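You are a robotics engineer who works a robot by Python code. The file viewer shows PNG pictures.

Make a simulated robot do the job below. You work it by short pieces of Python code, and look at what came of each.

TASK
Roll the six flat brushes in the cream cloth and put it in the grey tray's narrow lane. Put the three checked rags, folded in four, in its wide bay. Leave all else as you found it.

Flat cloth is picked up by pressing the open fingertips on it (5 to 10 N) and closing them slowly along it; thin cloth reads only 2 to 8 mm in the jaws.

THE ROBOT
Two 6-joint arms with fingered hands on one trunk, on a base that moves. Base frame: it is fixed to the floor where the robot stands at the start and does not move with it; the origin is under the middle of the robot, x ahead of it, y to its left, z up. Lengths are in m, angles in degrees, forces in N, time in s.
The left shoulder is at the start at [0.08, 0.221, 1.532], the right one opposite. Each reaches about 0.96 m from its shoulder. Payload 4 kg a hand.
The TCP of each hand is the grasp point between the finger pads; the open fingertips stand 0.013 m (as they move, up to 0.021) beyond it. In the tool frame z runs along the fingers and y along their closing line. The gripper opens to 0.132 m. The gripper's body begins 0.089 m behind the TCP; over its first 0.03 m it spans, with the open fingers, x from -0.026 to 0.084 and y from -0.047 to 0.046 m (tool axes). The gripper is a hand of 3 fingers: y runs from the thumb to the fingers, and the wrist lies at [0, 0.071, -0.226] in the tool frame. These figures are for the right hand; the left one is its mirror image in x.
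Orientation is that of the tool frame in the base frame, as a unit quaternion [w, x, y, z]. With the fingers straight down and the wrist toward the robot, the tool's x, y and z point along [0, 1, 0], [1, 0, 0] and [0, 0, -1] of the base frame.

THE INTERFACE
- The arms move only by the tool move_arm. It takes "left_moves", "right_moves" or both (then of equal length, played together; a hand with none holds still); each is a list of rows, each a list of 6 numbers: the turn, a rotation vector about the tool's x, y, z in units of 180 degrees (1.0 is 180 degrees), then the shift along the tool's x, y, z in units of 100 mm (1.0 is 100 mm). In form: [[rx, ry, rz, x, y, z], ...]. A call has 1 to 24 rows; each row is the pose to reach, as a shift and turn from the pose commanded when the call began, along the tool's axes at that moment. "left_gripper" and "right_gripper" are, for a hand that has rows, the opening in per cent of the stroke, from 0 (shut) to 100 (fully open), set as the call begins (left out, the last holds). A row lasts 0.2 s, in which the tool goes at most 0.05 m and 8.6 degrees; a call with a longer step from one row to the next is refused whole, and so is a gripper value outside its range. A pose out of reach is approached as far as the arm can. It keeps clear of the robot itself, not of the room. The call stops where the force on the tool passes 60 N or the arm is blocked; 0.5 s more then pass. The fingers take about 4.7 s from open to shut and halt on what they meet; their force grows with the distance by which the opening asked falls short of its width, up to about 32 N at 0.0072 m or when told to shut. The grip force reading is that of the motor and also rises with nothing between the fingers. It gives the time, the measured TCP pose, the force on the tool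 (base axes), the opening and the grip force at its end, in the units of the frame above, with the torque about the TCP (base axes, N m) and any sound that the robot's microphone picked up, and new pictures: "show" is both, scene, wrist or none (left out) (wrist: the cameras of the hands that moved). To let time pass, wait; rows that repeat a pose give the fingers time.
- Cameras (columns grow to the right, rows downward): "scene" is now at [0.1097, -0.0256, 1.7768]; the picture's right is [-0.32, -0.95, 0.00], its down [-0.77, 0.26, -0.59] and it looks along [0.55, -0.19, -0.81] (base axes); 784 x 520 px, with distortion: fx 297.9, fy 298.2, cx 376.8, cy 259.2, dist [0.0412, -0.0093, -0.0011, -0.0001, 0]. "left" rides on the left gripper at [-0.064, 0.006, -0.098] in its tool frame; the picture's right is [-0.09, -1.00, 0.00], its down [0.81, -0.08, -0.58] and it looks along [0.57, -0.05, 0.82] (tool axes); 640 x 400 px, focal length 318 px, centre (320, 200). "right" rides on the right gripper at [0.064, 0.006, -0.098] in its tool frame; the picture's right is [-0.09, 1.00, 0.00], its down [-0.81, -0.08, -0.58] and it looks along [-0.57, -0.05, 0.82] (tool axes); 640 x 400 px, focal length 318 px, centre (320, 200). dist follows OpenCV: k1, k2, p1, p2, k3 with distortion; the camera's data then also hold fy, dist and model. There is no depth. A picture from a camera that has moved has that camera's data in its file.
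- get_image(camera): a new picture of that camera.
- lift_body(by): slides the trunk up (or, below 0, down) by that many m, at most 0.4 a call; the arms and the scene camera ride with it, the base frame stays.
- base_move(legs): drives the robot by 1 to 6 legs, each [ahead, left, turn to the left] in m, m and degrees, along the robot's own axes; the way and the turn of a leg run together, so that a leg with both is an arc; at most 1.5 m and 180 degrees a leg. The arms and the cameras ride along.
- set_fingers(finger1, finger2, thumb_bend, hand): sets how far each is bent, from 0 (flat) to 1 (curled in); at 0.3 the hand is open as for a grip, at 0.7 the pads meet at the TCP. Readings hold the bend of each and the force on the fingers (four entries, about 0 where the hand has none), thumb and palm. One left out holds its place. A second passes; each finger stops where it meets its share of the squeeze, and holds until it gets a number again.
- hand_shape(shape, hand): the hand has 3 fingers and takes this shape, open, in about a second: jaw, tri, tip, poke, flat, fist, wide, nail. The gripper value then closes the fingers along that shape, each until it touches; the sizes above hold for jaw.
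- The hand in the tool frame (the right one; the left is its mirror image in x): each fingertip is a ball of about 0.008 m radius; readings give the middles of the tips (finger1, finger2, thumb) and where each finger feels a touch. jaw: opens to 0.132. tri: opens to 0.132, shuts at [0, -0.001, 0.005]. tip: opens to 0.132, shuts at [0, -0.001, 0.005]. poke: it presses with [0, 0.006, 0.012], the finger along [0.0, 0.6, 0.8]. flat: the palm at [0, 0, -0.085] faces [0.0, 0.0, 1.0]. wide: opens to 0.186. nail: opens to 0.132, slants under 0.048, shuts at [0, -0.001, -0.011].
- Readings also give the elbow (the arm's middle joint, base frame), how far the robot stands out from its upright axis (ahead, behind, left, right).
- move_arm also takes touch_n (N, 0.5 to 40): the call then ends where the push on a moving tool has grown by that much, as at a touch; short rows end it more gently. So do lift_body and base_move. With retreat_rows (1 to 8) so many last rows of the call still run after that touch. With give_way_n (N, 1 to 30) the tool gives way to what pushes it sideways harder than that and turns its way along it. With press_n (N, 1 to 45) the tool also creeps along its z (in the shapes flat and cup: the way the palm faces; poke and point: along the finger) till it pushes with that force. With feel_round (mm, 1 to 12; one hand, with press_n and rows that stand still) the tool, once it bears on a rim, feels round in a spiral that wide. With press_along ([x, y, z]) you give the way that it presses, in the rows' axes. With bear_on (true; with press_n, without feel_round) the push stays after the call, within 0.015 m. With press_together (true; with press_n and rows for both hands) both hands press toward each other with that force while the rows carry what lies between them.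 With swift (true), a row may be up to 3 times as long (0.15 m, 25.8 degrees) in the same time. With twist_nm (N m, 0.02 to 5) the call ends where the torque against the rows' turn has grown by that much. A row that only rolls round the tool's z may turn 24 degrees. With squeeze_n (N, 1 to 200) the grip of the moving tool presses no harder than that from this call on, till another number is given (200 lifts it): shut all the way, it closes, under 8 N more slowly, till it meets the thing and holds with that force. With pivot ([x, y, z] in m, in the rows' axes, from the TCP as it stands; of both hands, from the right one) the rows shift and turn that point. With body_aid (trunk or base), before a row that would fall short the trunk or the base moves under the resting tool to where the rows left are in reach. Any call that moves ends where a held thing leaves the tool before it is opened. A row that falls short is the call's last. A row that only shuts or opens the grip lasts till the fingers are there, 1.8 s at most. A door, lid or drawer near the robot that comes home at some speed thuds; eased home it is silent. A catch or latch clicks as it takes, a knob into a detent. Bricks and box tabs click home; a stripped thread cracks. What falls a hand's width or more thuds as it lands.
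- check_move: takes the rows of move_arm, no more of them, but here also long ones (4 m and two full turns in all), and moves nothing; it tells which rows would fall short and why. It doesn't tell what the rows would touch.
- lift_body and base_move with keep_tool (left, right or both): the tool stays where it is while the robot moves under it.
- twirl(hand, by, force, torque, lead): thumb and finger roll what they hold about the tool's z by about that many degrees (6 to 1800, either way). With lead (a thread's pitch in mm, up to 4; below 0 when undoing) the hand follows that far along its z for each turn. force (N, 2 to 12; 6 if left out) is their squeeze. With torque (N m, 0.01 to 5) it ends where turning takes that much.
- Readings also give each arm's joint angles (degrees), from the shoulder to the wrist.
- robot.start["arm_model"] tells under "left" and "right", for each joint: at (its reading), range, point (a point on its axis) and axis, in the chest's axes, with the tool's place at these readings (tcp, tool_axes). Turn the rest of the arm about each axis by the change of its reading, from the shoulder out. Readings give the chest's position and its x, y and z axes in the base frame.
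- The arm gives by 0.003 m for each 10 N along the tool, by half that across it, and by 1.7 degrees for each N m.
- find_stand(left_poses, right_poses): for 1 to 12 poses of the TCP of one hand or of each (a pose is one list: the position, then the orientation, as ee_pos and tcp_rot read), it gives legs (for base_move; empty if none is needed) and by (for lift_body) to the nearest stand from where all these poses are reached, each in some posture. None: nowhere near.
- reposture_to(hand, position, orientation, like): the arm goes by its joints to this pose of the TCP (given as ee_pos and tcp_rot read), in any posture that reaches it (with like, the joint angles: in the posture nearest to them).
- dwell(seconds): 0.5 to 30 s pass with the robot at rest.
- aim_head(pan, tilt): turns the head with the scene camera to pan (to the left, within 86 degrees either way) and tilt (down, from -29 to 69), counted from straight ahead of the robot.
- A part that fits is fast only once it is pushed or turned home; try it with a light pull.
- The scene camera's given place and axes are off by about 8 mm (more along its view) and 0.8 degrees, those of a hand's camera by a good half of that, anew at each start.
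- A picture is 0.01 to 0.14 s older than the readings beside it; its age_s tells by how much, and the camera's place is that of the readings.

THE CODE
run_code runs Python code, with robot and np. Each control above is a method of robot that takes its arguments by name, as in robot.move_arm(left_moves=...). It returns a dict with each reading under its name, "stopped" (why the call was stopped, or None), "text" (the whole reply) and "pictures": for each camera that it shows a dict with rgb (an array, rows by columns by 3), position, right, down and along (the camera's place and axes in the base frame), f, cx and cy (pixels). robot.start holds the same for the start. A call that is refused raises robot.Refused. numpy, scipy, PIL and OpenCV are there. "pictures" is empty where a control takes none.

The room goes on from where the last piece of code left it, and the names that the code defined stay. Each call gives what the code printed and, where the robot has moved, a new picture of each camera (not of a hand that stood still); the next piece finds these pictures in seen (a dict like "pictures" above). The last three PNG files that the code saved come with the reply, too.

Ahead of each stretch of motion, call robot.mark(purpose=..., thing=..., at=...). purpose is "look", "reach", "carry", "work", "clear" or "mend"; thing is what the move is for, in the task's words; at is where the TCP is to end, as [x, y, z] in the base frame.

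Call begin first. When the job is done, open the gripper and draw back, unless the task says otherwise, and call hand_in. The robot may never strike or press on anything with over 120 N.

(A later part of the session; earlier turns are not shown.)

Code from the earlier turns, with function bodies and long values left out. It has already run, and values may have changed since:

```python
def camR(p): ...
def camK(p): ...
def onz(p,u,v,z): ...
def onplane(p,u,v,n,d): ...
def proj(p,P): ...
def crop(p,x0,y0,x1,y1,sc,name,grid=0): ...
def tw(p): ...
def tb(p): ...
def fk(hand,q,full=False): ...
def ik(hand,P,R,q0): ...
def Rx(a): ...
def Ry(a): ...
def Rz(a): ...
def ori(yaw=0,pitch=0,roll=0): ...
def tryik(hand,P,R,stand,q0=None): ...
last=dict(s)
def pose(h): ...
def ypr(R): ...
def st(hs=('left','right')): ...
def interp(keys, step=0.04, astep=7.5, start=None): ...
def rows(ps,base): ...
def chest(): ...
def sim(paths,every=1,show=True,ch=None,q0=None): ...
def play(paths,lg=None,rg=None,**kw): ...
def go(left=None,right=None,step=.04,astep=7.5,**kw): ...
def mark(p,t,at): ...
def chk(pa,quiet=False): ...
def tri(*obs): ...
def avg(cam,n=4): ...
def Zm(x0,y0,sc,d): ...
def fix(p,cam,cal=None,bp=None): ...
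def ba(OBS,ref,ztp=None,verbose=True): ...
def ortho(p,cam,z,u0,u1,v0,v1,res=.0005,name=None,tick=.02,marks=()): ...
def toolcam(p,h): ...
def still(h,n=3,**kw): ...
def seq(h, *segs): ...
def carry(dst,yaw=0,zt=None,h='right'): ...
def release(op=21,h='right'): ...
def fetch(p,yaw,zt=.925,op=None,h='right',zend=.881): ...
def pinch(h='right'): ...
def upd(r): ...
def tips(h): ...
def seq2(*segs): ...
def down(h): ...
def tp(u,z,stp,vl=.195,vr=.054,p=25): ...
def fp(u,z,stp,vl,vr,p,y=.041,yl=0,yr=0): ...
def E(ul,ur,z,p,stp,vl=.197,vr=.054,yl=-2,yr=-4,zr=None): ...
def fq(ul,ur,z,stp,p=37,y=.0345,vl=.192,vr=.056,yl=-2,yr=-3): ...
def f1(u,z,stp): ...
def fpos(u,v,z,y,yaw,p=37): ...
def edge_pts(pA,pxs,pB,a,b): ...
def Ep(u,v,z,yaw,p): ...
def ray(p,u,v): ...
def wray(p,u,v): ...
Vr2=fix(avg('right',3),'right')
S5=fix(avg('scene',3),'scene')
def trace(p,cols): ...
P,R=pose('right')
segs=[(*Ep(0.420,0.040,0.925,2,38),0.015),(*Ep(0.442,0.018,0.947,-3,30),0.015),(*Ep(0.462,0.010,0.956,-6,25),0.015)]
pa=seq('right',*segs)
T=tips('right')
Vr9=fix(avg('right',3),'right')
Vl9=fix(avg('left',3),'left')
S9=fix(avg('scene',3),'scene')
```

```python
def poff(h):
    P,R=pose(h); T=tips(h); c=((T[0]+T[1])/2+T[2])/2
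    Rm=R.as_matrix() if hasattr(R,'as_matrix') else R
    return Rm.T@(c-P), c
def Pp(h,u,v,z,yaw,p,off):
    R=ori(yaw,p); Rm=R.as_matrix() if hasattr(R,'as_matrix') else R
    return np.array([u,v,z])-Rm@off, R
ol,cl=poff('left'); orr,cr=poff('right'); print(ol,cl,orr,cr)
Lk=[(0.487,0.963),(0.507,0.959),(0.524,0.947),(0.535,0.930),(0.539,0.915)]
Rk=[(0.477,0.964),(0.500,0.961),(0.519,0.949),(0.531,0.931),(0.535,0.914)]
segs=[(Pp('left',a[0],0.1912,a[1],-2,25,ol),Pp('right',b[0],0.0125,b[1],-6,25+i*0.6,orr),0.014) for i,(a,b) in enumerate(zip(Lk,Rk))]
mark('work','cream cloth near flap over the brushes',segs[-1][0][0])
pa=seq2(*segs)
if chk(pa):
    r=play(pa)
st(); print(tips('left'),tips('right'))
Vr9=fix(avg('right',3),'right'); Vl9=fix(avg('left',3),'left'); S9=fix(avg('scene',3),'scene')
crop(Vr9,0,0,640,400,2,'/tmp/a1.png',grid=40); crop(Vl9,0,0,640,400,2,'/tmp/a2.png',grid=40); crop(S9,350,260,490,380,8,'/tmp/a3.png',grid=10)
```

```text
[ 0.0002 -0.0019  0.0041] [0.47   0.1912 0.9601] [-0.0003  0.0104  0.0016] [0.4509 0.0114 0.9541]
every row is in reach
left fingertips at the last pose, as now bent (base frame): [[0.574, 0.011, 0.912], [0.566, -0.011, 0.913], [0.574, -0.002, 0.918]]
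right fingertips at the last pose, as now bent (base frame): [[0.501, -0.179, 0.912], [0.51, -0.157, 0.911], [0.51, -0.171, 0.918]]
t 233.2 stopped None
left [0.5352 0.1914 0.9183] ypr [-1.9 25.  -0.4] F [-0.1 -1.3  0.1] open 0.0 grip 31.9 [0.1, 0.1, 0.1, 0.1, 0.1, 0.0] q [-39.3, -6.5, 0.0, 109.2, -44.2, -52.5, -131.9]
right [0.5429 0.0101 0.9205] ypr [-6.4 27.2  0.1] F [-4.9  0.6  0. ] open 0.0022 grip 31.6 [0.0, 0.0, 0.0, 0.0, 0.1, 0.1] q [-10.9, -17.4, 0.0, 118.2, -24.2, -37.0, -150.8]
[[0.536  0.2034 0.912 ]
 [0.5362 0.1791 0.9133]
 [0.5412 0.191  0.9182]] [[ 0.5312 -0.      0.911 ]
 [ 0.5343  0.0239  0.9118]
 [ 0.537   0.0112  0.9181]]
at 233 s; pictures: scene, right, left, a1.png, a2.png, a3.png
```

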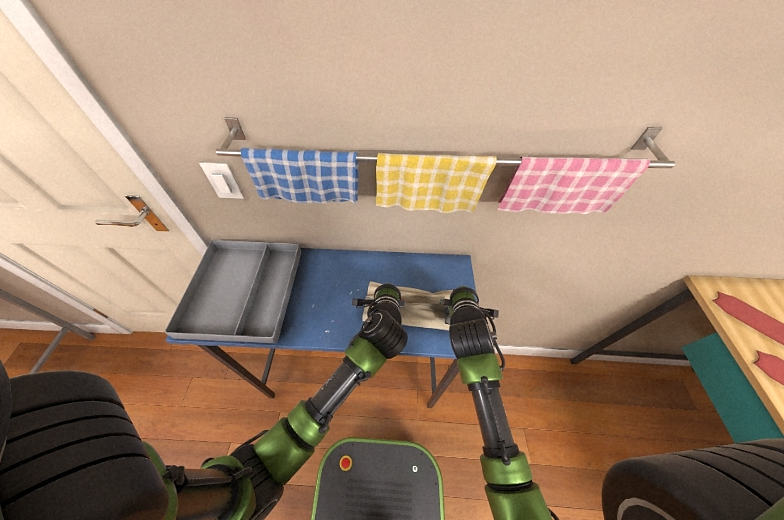

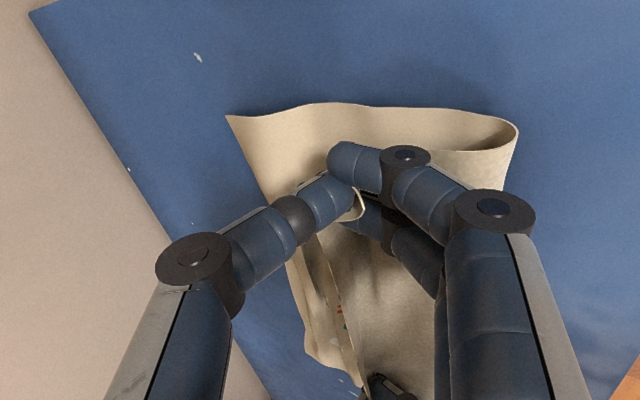

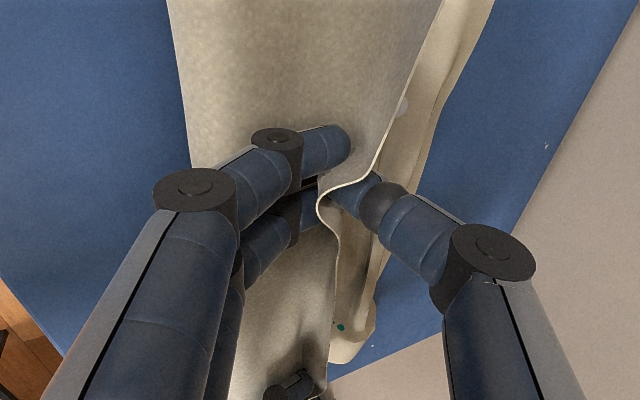

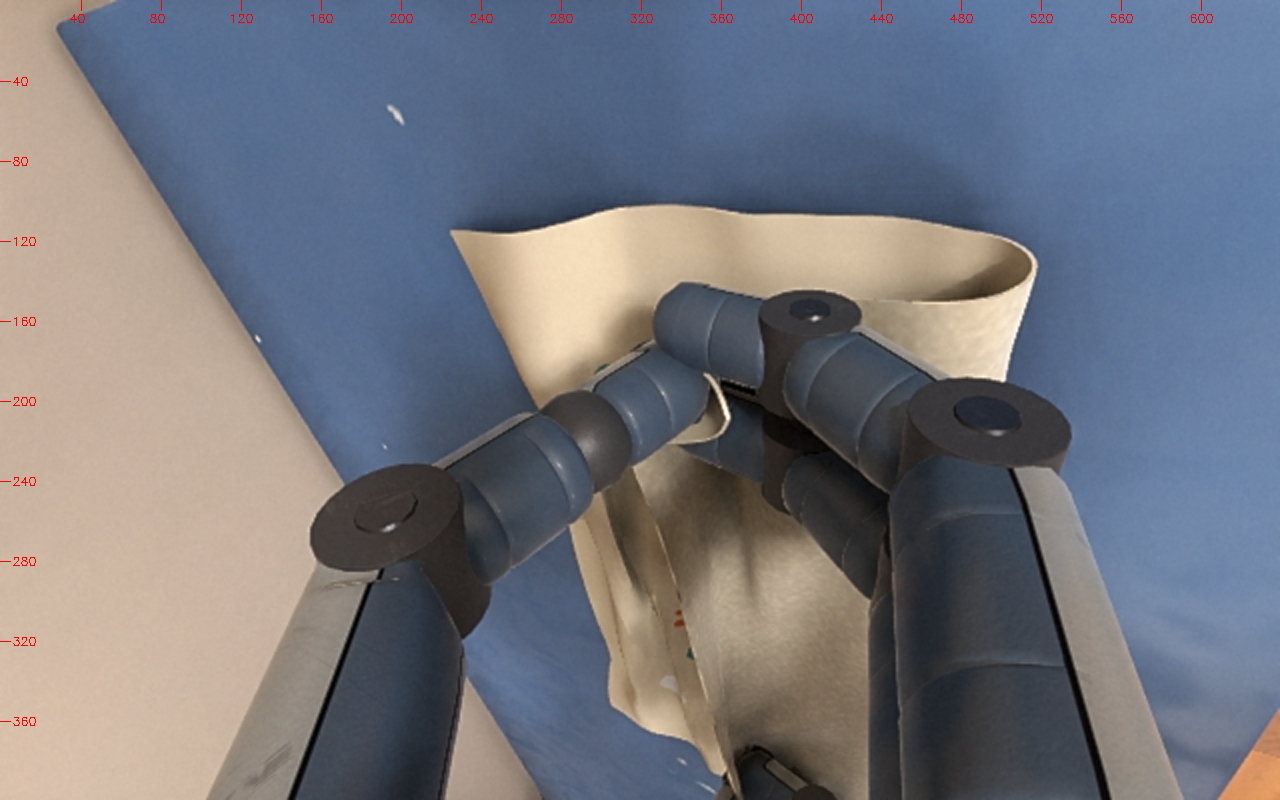

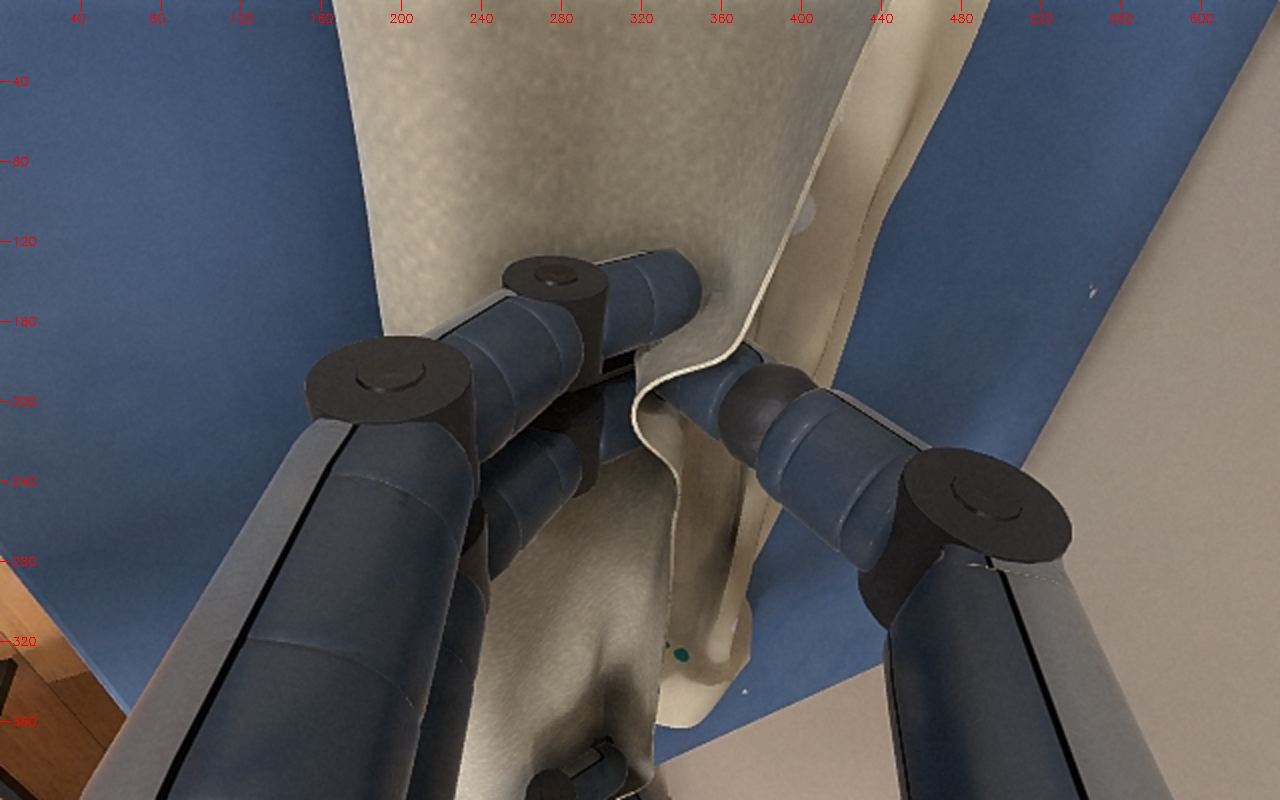

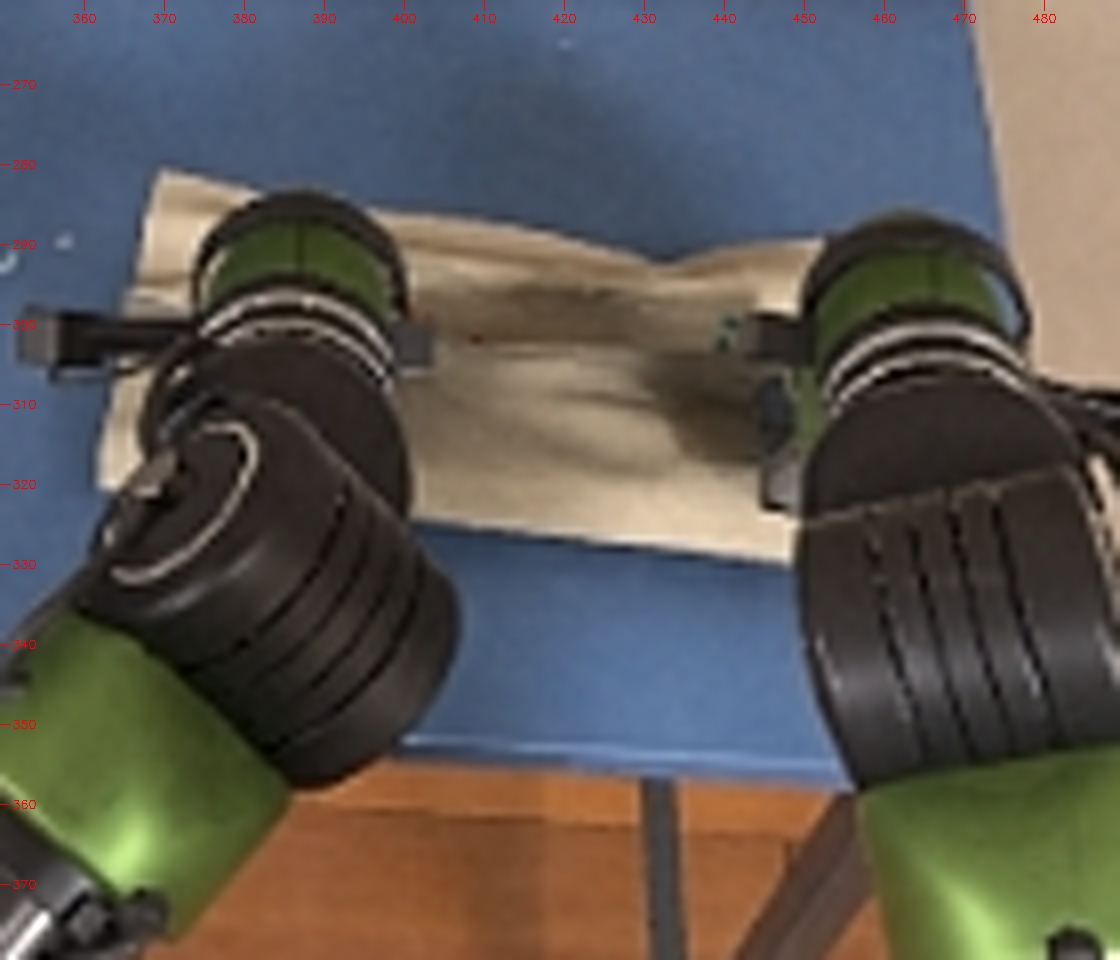

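```python
print(last.keys())
print({k:v for k,v in last.items() if 'bend' in k or 'finger' in k})
print(last['text'][:2500])
```

```text
dict_keys(['stopped', 'text', 'clock', 'left_ee_pos', 'left_tcp_rot', 'left_contact_force', 'left_wrist_torque', 'left_opening', 'left_finger_force', 'left_shape', 'left_bend', 'left_finger forces', 'left_fingertips', 'left_joint angles', 'left_elbow', 'right_ee_pos', 'right_tcp_rot', 'right_contact_force', 'right_wrist_torque', 'right_opening', 'right_finger_force', 'right_shape', 'right_bend', 'right_finger forces', 'right_fingertips', 'right_joint angles', 'right_elbow', 'trunk travel left (down, up)', 'robot x, y, heading', 'stands out', 'chest position', 'chest axes', 'head pan, tilt', 'pictures', 'arm_model', 'right hand out of reach, approached as far as the arm can', "left joints allow a turn about the tool's z of", "right joints allow a turn about the tool's z of", 'left_mean force', 'right_mean force', 'right_touch', 'left_touch', 'stopped in row 1 (left hand)'])
{'left_finger_force': 31.9, 'left_bend': [0.72, 0.72, 0.7], 'left_finger forces': [0.1, 0.1, 0.1, 0.1, 0.1, 0.0], 'left_fingertips': [[-0.012, 0.0023, 0.006], [0.0123, 0.0008, 0.005], [0.0002, -0.0054, 0.0026]], 'right_finger_force': 31.6, 'right_bend': [0.68, 0.67, 0.7], 'right_finger forces': [0.0, 0.0, 0.0, 0.0, 0.1, 0.1], 'right_fingertips': [[0.0117, 0.0135, 0.0031], [-0.0124, 0.0131, 0.0038], [-0.0004, 0.0064, -0.0005]]}
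clock: 233.2
left_ee_pos: [0.5684, -0.0002, 0.9183]
left_tcp_rot: [0.125, -0.549, 0.807, -0.177]
left_contact_force: [-0.5, -1.2, 0.1]
left_wrist_torque: [0.07, 0.01, 0.07]
left_opening: 0.0
left_finger_force: 31.9
left_shape: jaw
left_bend: [0.72, 0.72, 0.7]
left_finger forces: [0.1, 0.1, 0.1, 0.1, 0.1, 0.0]
left_fingertips: [[-0.012, 0.0023, 0.006], [0.0123, 0.0008, 0.005], [0.0002, -0.0054, 0.0026]]
left_joint angles: [-39.3, -6.5, 0.0, 109.2, -44.2, -52.5, -131.9]
left_elbow: [0.241, 0.35, 1.055]
right_ee_pos: [0.5145, -0.1735, 0.9205]
right_tcp_rot: [0.147, -0.514, 0.825, -0.184]
right_contact_force: [-4.4, 2.2, 0.0]
right_wrist_torque: [-0.23, -0.59, 0.02]
right_opening: 0.0022
right_finger_force: 31.6
right_shape: jaw
right_bend: [0.68, 0.67, 0.7]
right_finger forces: [0.0, 0.0, 0.0, 0.0, 0.1, 0.1]
right_fingertips: [[0.0117, 0.0135, 0.0031], [-0.0124, 0.0131, 0.0038], [-0.0004, 0.0064, -0.0005]]
right_joint angles: [-10.9, -17.4, 0.0, 118.2, -24.2, -37.0, -150.8]
right_elbow: [0.021, -0.058, 1.063]
left joints allow a turn about the tool's z of: [20.0, -100.0]
right joints allow a turn about the tool's z of: [120.0, -10.0]
trunk travel left (down, up): [-0.684, 0.156]
robot x, y, heading: [0.0955, 0.1673, -19.3]
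stands out: [0.54, 0.29, 0.32, 0.3]
chest position: [0.0959, 0.1641, 1.4319]
chest axes: [[0.9425, -0.3343, -0.0011], [0.3343, 0.9425, 0.0003], [0.0009, -0.0007, 1.0]]
head pan, tilt: [3.1, 54.0]
at 233 s; pictures: none, as the robot has not moved
```

```python
mark('work','cream cloth near flap, smooth the edge down',pose('left')[0]+np.array([0.014,0,-0.016]))
r=upd(robot.set_fingers(thumb_bend=0.45,hand='left'))
r=upd(robot.set_fingers(thumb_bend=0.45,hand='right'))
print(last['left_bend'],last['right_bend']); print(tips('left'),tips('right'))
Pl,Rl=pose('left'); Pr,Rr=pose('right')
dl=[(0.006,0,-0.001),(0.012,0,-0.006),(0.0145,0,-0.016)]
dr=[(0.006,0.004,0.000),(0.012,0.008,-0.005),(0.0135,0.010,-0.015)]
pa=seq2(*[((Pl+np.array(a),Rl),(Pr+np.array(b),Rr),0.004) for a,b in zip(dl,dr)])
r=play(pa)
st(); print(last['left_bend'],last['right_bend']); print(tips('left'),tips('right'))
Vr10=fix(avg('right',3),'right'); Vl10=fix(avg('left',3),'left'); S10=fix(avg('scene',3),'scene')
crop(Vr10,0,0,640,400,2,'/tmp/a1.png',grid=40); crop(Vl10,0,0,640,400,2,'/tmp/a2.png',grid=40); crop(S10,350,260,490,380,8,'/tmp/a3.png',grid=10)
```

```text
[0.86, 0.85, 0.45] [0.77, 0.79, 0.45]
[[0.5538 0.2027 0.9387]
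 [0.5536 0.1788 0.9376]
 [0.5825 0.1897 0.9359]] [[ 0.5432 -0.0022  0.9262]
 [ 0.5484  0.021   0.9308]
 [ 0.5888  0.0049  0.9398]]
t 237.6 stopped None
left [0.55   0.1913 0.9022] ypr [-1.9 25.  -0.4] F [-0.1 -0.5 -0.5] open 0.017 grip 0.1 [0.0, 0.0, 0.0, 0.1, 0.1, 0.0] q [-37.8, -4.9, 0.0, 104.9, -44.6, -49.6, -130.8]
right [0.5568 0.0202 0.9057] ypr [-6.4 27.1  0.1] F [-5.1 -0.9  0.2] open 0.0342 grip 0.1 [0.0, 0.0, 0.0, 0.1, 0.0, 0.1] q [-12.4, -15.1, 0.0, 114.0, -27.4, -35.8, -147.2]
[0.86, 0.85, 0.45] [0.77, 0.79, 0.45]
[[0.5686 0.2024 0.9227]
 [0.5684 0.1785 0.9216]
 [0.5973 0.1893 0.9199]] [[0.5568 0.0077 0.9111]
 [0.5621 0.0309 0.9157]
 [0.6039 0.015  0.9252]]
at 238 s; pictures: scene, right, left, a1.png, a2.png, a3.png
```

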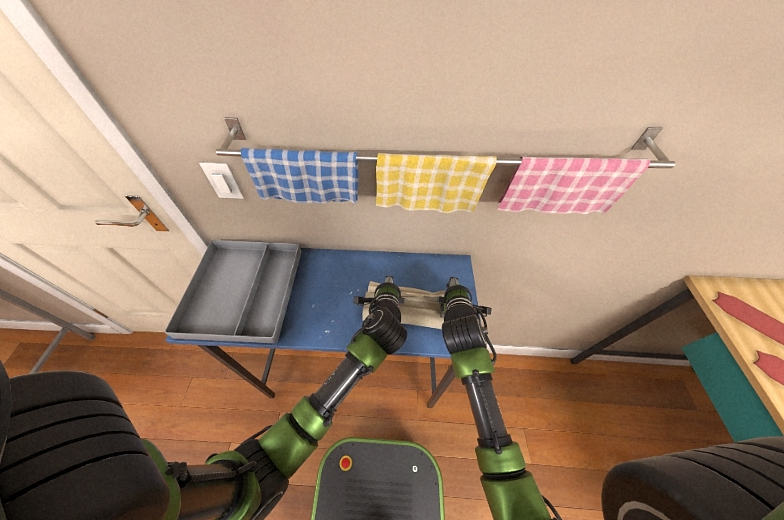

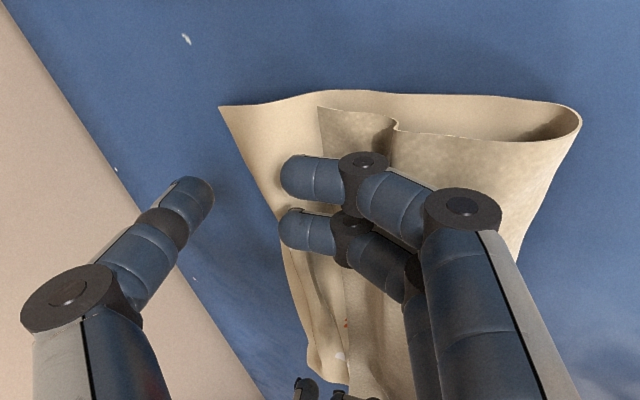

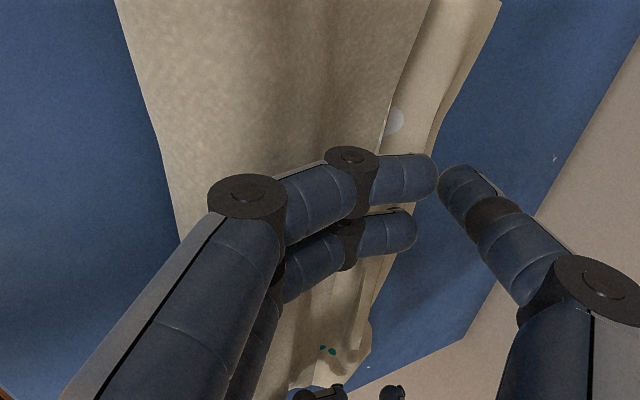

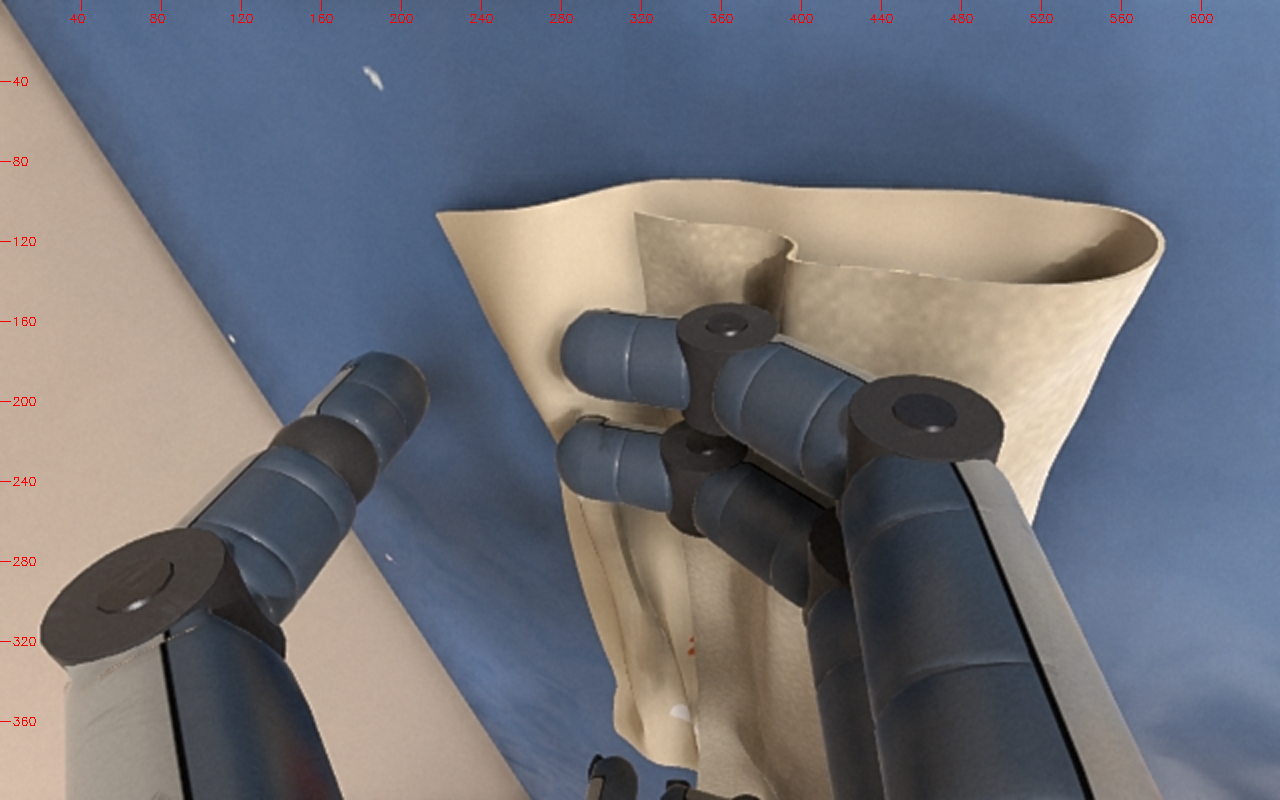

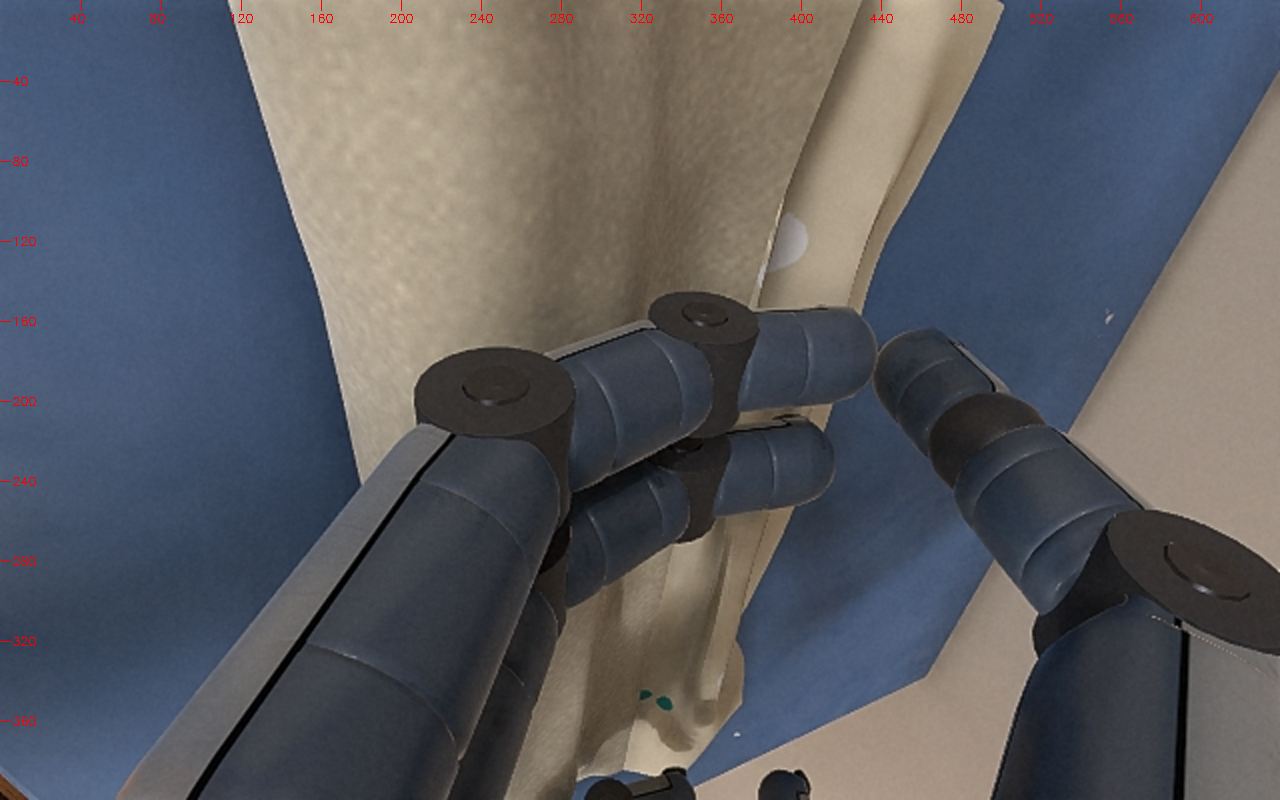

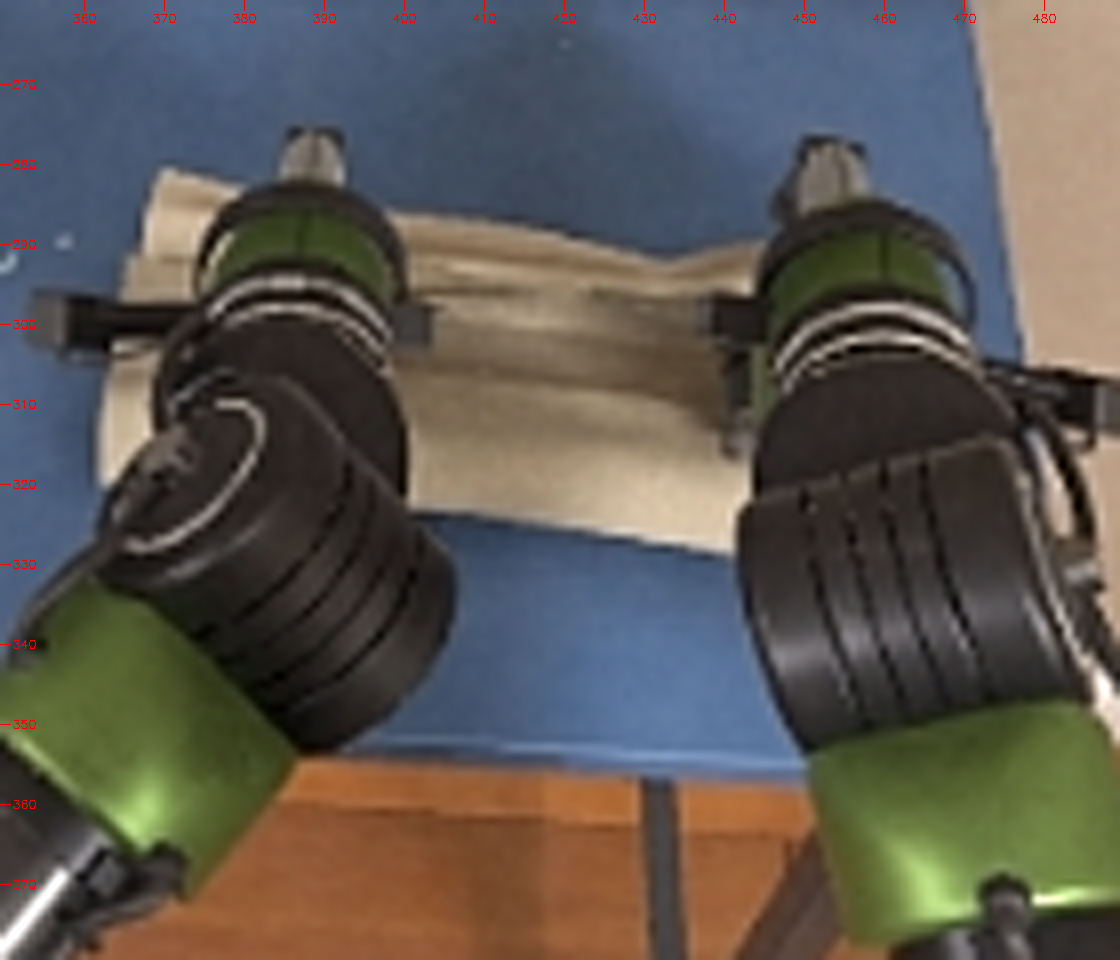

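```python
print('far right corner',tri((Vr9,225,114),(Vr10,217,106),(S9,452.5,289.3)))
print('far right corner (2)',tri((Vr2,138,3),(Vr10,217,106)) )
print('far left corner',tri((Vl10,501,3),(S10,370,280.5)), tri((Vr10,308,362),(S10,370,280.5),(Vl10,501,3)))
print('inner right corner z .885',tw(onz(Vr10,317,105,0.885)),'z .89',tw(onz(Vr10,317,105,0.89)))
print('inner left corner',tw(onz(S10,365,291.5,0.885)),tw(onz(S10,365,291.5,0.895)))
print('white spot',tri((Vl10,392,120),(Vr10,340,356),(S5,383.5,293.3)))
print('teal',tri((Vl10,322,347),(S5,439.7,302.3)),tri((Vl10,331,351),(S5,440.7,299.6)))
# far edge: left cam pixels against scene line pieces
print(edge_pts(Vl10,[(470,65),(445,115),(428,160)],S5,(377,283),(395,286)))
print(edge_pts(Vr10,[(240,140),(260,180),(280,222)],S5,(452,289),(434,292.5)))
print(edge_pts(Vr10,[(286,270),(295,305),(306,335)],S5,(434,292.5),(410,286.5)))
for px in [(401,323.3),(412,323.6),(425,326),(442,329),(362.5,320.5)]: print('near side',px,tw(onz(S10,*px,0.888)))
ortho(S10,None,0.885,0.44,0.68,-0.06,0.30,0.0003,'/tmp/a1.png',0.02)
ortho(Vl10,None,0.885,0.44,0.68,-0.06,0.30,0.0003,'/tmp/a2.png',0.02)
ortho(Vr10,None,0.885,0.44,0.68,-0.06,0.30,0.0003,'/tmp/a3.png',0.02)
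```

```text
far right corner (array([ 0.6159, -0.0096,  0.8835]), [1.1, 0.1, 0.2])
far right corner (2) (array([ 0.6127, -0.0125,  0.8835]), [4.9, 6.8])
far left corner (array([0.6357, 0.2454, 0.8792]), [0.1, 0.0]) (array([0.6338, 0.2455, 0.8805]), [1.2, 0.3, 0.6])
inner right corner z .885 [ 0.561  -0.0093  0.885 ] z .89 [ 0.558  -0.0113  0.89  ]
inner left corner [0.5919 0.2572 0.885 ] [0.5862 0.2563 0.895 ]
white spot (array([0.5892, 0.2002, 0.883 ]), [1.8, 0.3, 0.2])
teal (array([0.5677, 0.032 , 0.8844]), [1.1, 0.3]) (array([0.5739, 0.0293, 0.8886]), [2.0, 0.5])
[array([0.6252, 0.2218, 0.8828]), array([0.625 , 0.1969, 0.8776]), array([0.6208, 0.173 , 0.8793])]
[array([0.6143, 0.0104, 0.879 ]), array([0.606 , 0.0312, 0.8835]), array([0.5964, 0.0536, 0.8896])]
[array([0.6367, 0.1372, 0.8604]), array([0.7334, 0.3354, 0.7781]), array([-1.9706, -4.8915,  3.1973])]
near side (401, 323.3) [0.4936 0.146  0.888 ]
near side (412, 323.6) [0.4946 0.115  0.888 ]
near side (425, 326) [0.4897 0.0785 0.888 ]
near side (442, 329) [0.4838 0.0315 0.888 ]
near side (362.5, 320.5) [0.4954 0.2559 0.888 ]
at 238 s; pictures: a1.png, a2.png, a3.png
```

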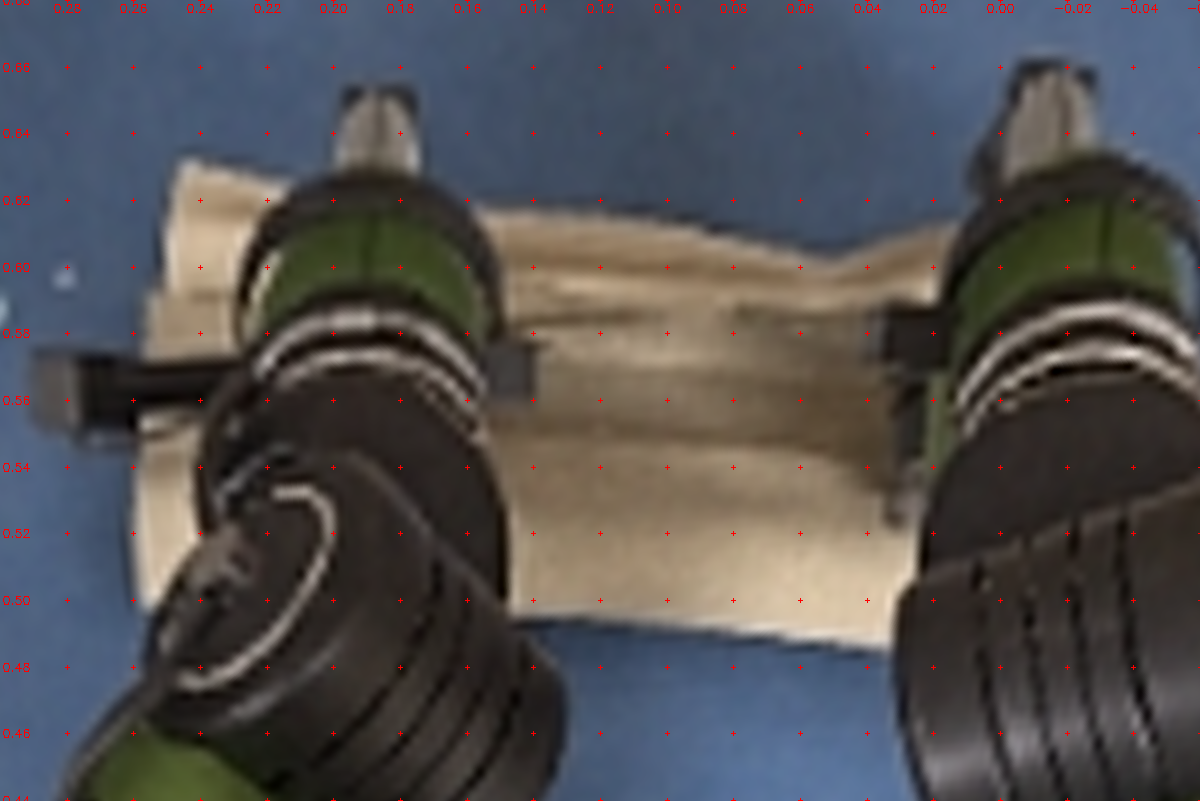

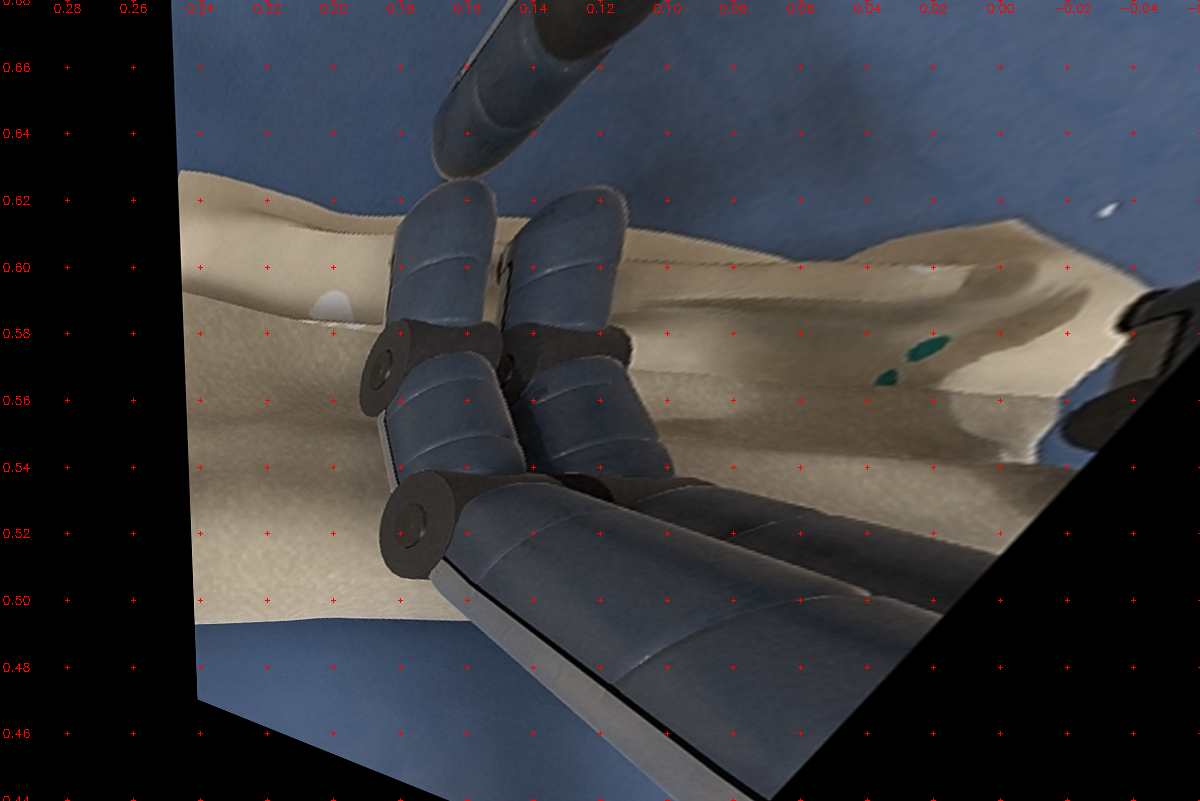

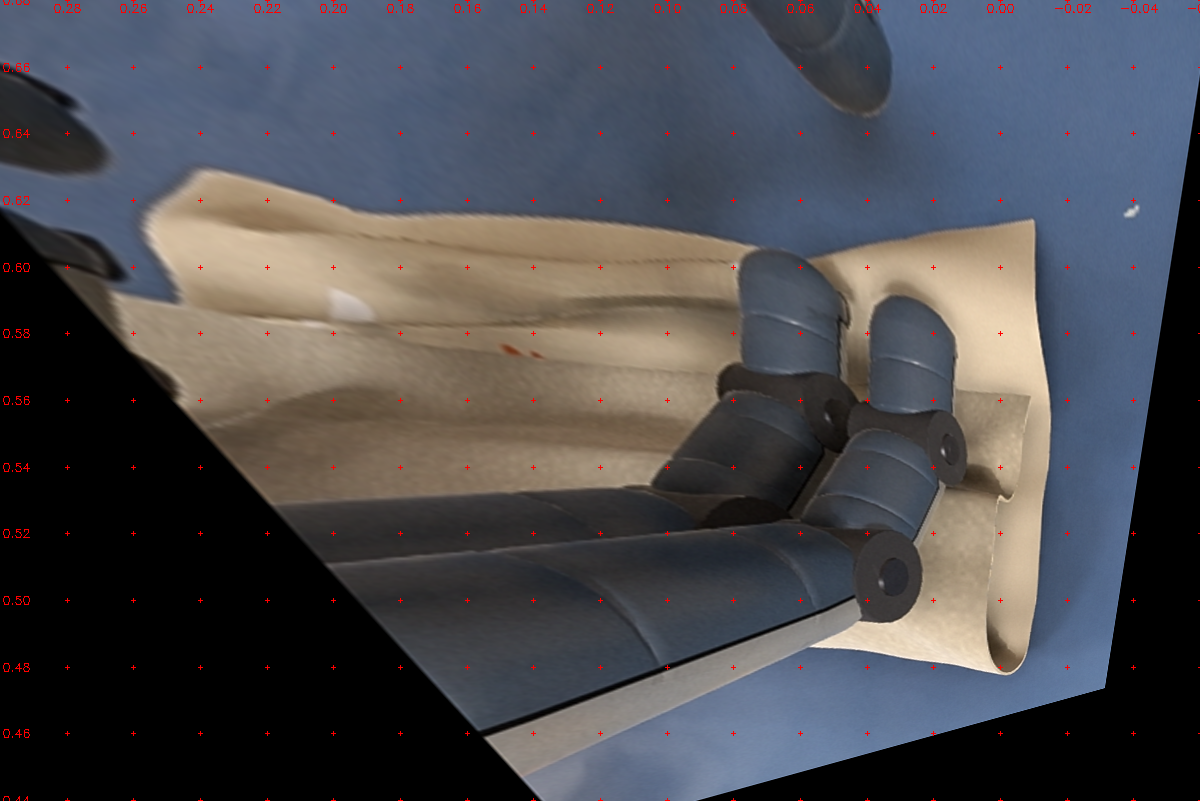

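```python
Pl,Rl=pose('left'); Pr,Rr=pose('right')
segs=[((Pl+np.array([0.006,0,0.024]),ori(-2,22)),(Pr+np.array([0.004,0.004,0.022]),ori(-6,24)),0.02),
      ((np.array([0.603,0.196,0.932]),ori(-3,-0.6)),(np.array([0.590,0.052,0.932]),ori(-5,-0.6)),0.02)]
mark('reach','cream cloth far edge',np.array([0.603,0.196,0.896]))
pa=seq2(*segs)
if chk(pa):
    r=play(pa,lg=20,rg=20)
st(); print(last['left_bend'],last['right_bend']); print(tips('left'),tips('right'))
Vr11=fix(avg('right',3),'right'); Vl11=fix(avg('left',3),'left'); S11=fix(avg('scene',3),'scene')
crop(Vr11,0,0,640,400,2,'/tmp/a1.png',grid=40); crop(Vl11,0,0,640,400,2,'/tmp/a2.png',grid=40); crop(S11,350,240,490,360,8,'/tmp/a3.png',grid=10)
```

```text
every row is in reach
left fingertips at the last pose, as now bent (base frame): [[0.662, -0.017, 0.943], [0.652, -0.039, 0.942], [0.68, -0.038, 0.928]]
right fingertips at the last pose, as now bent (base frame): [[0.572, -0.162, 0.937], [0.585, -0.142, 0.938], [0.619, -0.17, 0.928]]
t 239.3 stopped None
left [0.6031 0.1966 0.9316] ypr [-2.9 -0.6  0.3] F [-0.4 -0.8  0. ] open 0.0253 grip 0.1 [0.0, 0.1, 0.1, 0.1, 0.0, 0.0] q [-26.7, 15.0, 0.0, 94.8, -15.6, -73.3, -157.0]
right [0.5897 0.0527 0.9325] ypr [-4.9 -0.6 -0.2] F [-0.1 -0.5 -0.5] open 0.025 grip 0.2 [0.0, 0.1, 0.0, 0.1, 0.0, 0.0] q [-12.8, 7.1, 0.0, 105.4, -11.9, -74.6, -163.0]
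[0.62, 0.62, 0.62] [0.62, 0.62, 0.62]
[[0.5836 0.209  0.9272]
 [0.5828 0.1852 0.9275]
 [0.6254 0.1949 0.9271]] [[0.5675 0.042  0.9275]
 [0.5706 0.0665 0.9271]
 [0.6113 0.0502 0.9288]]
at 239 s; pictures: scene, right, left, a1.png, a2.png, a3.png
```

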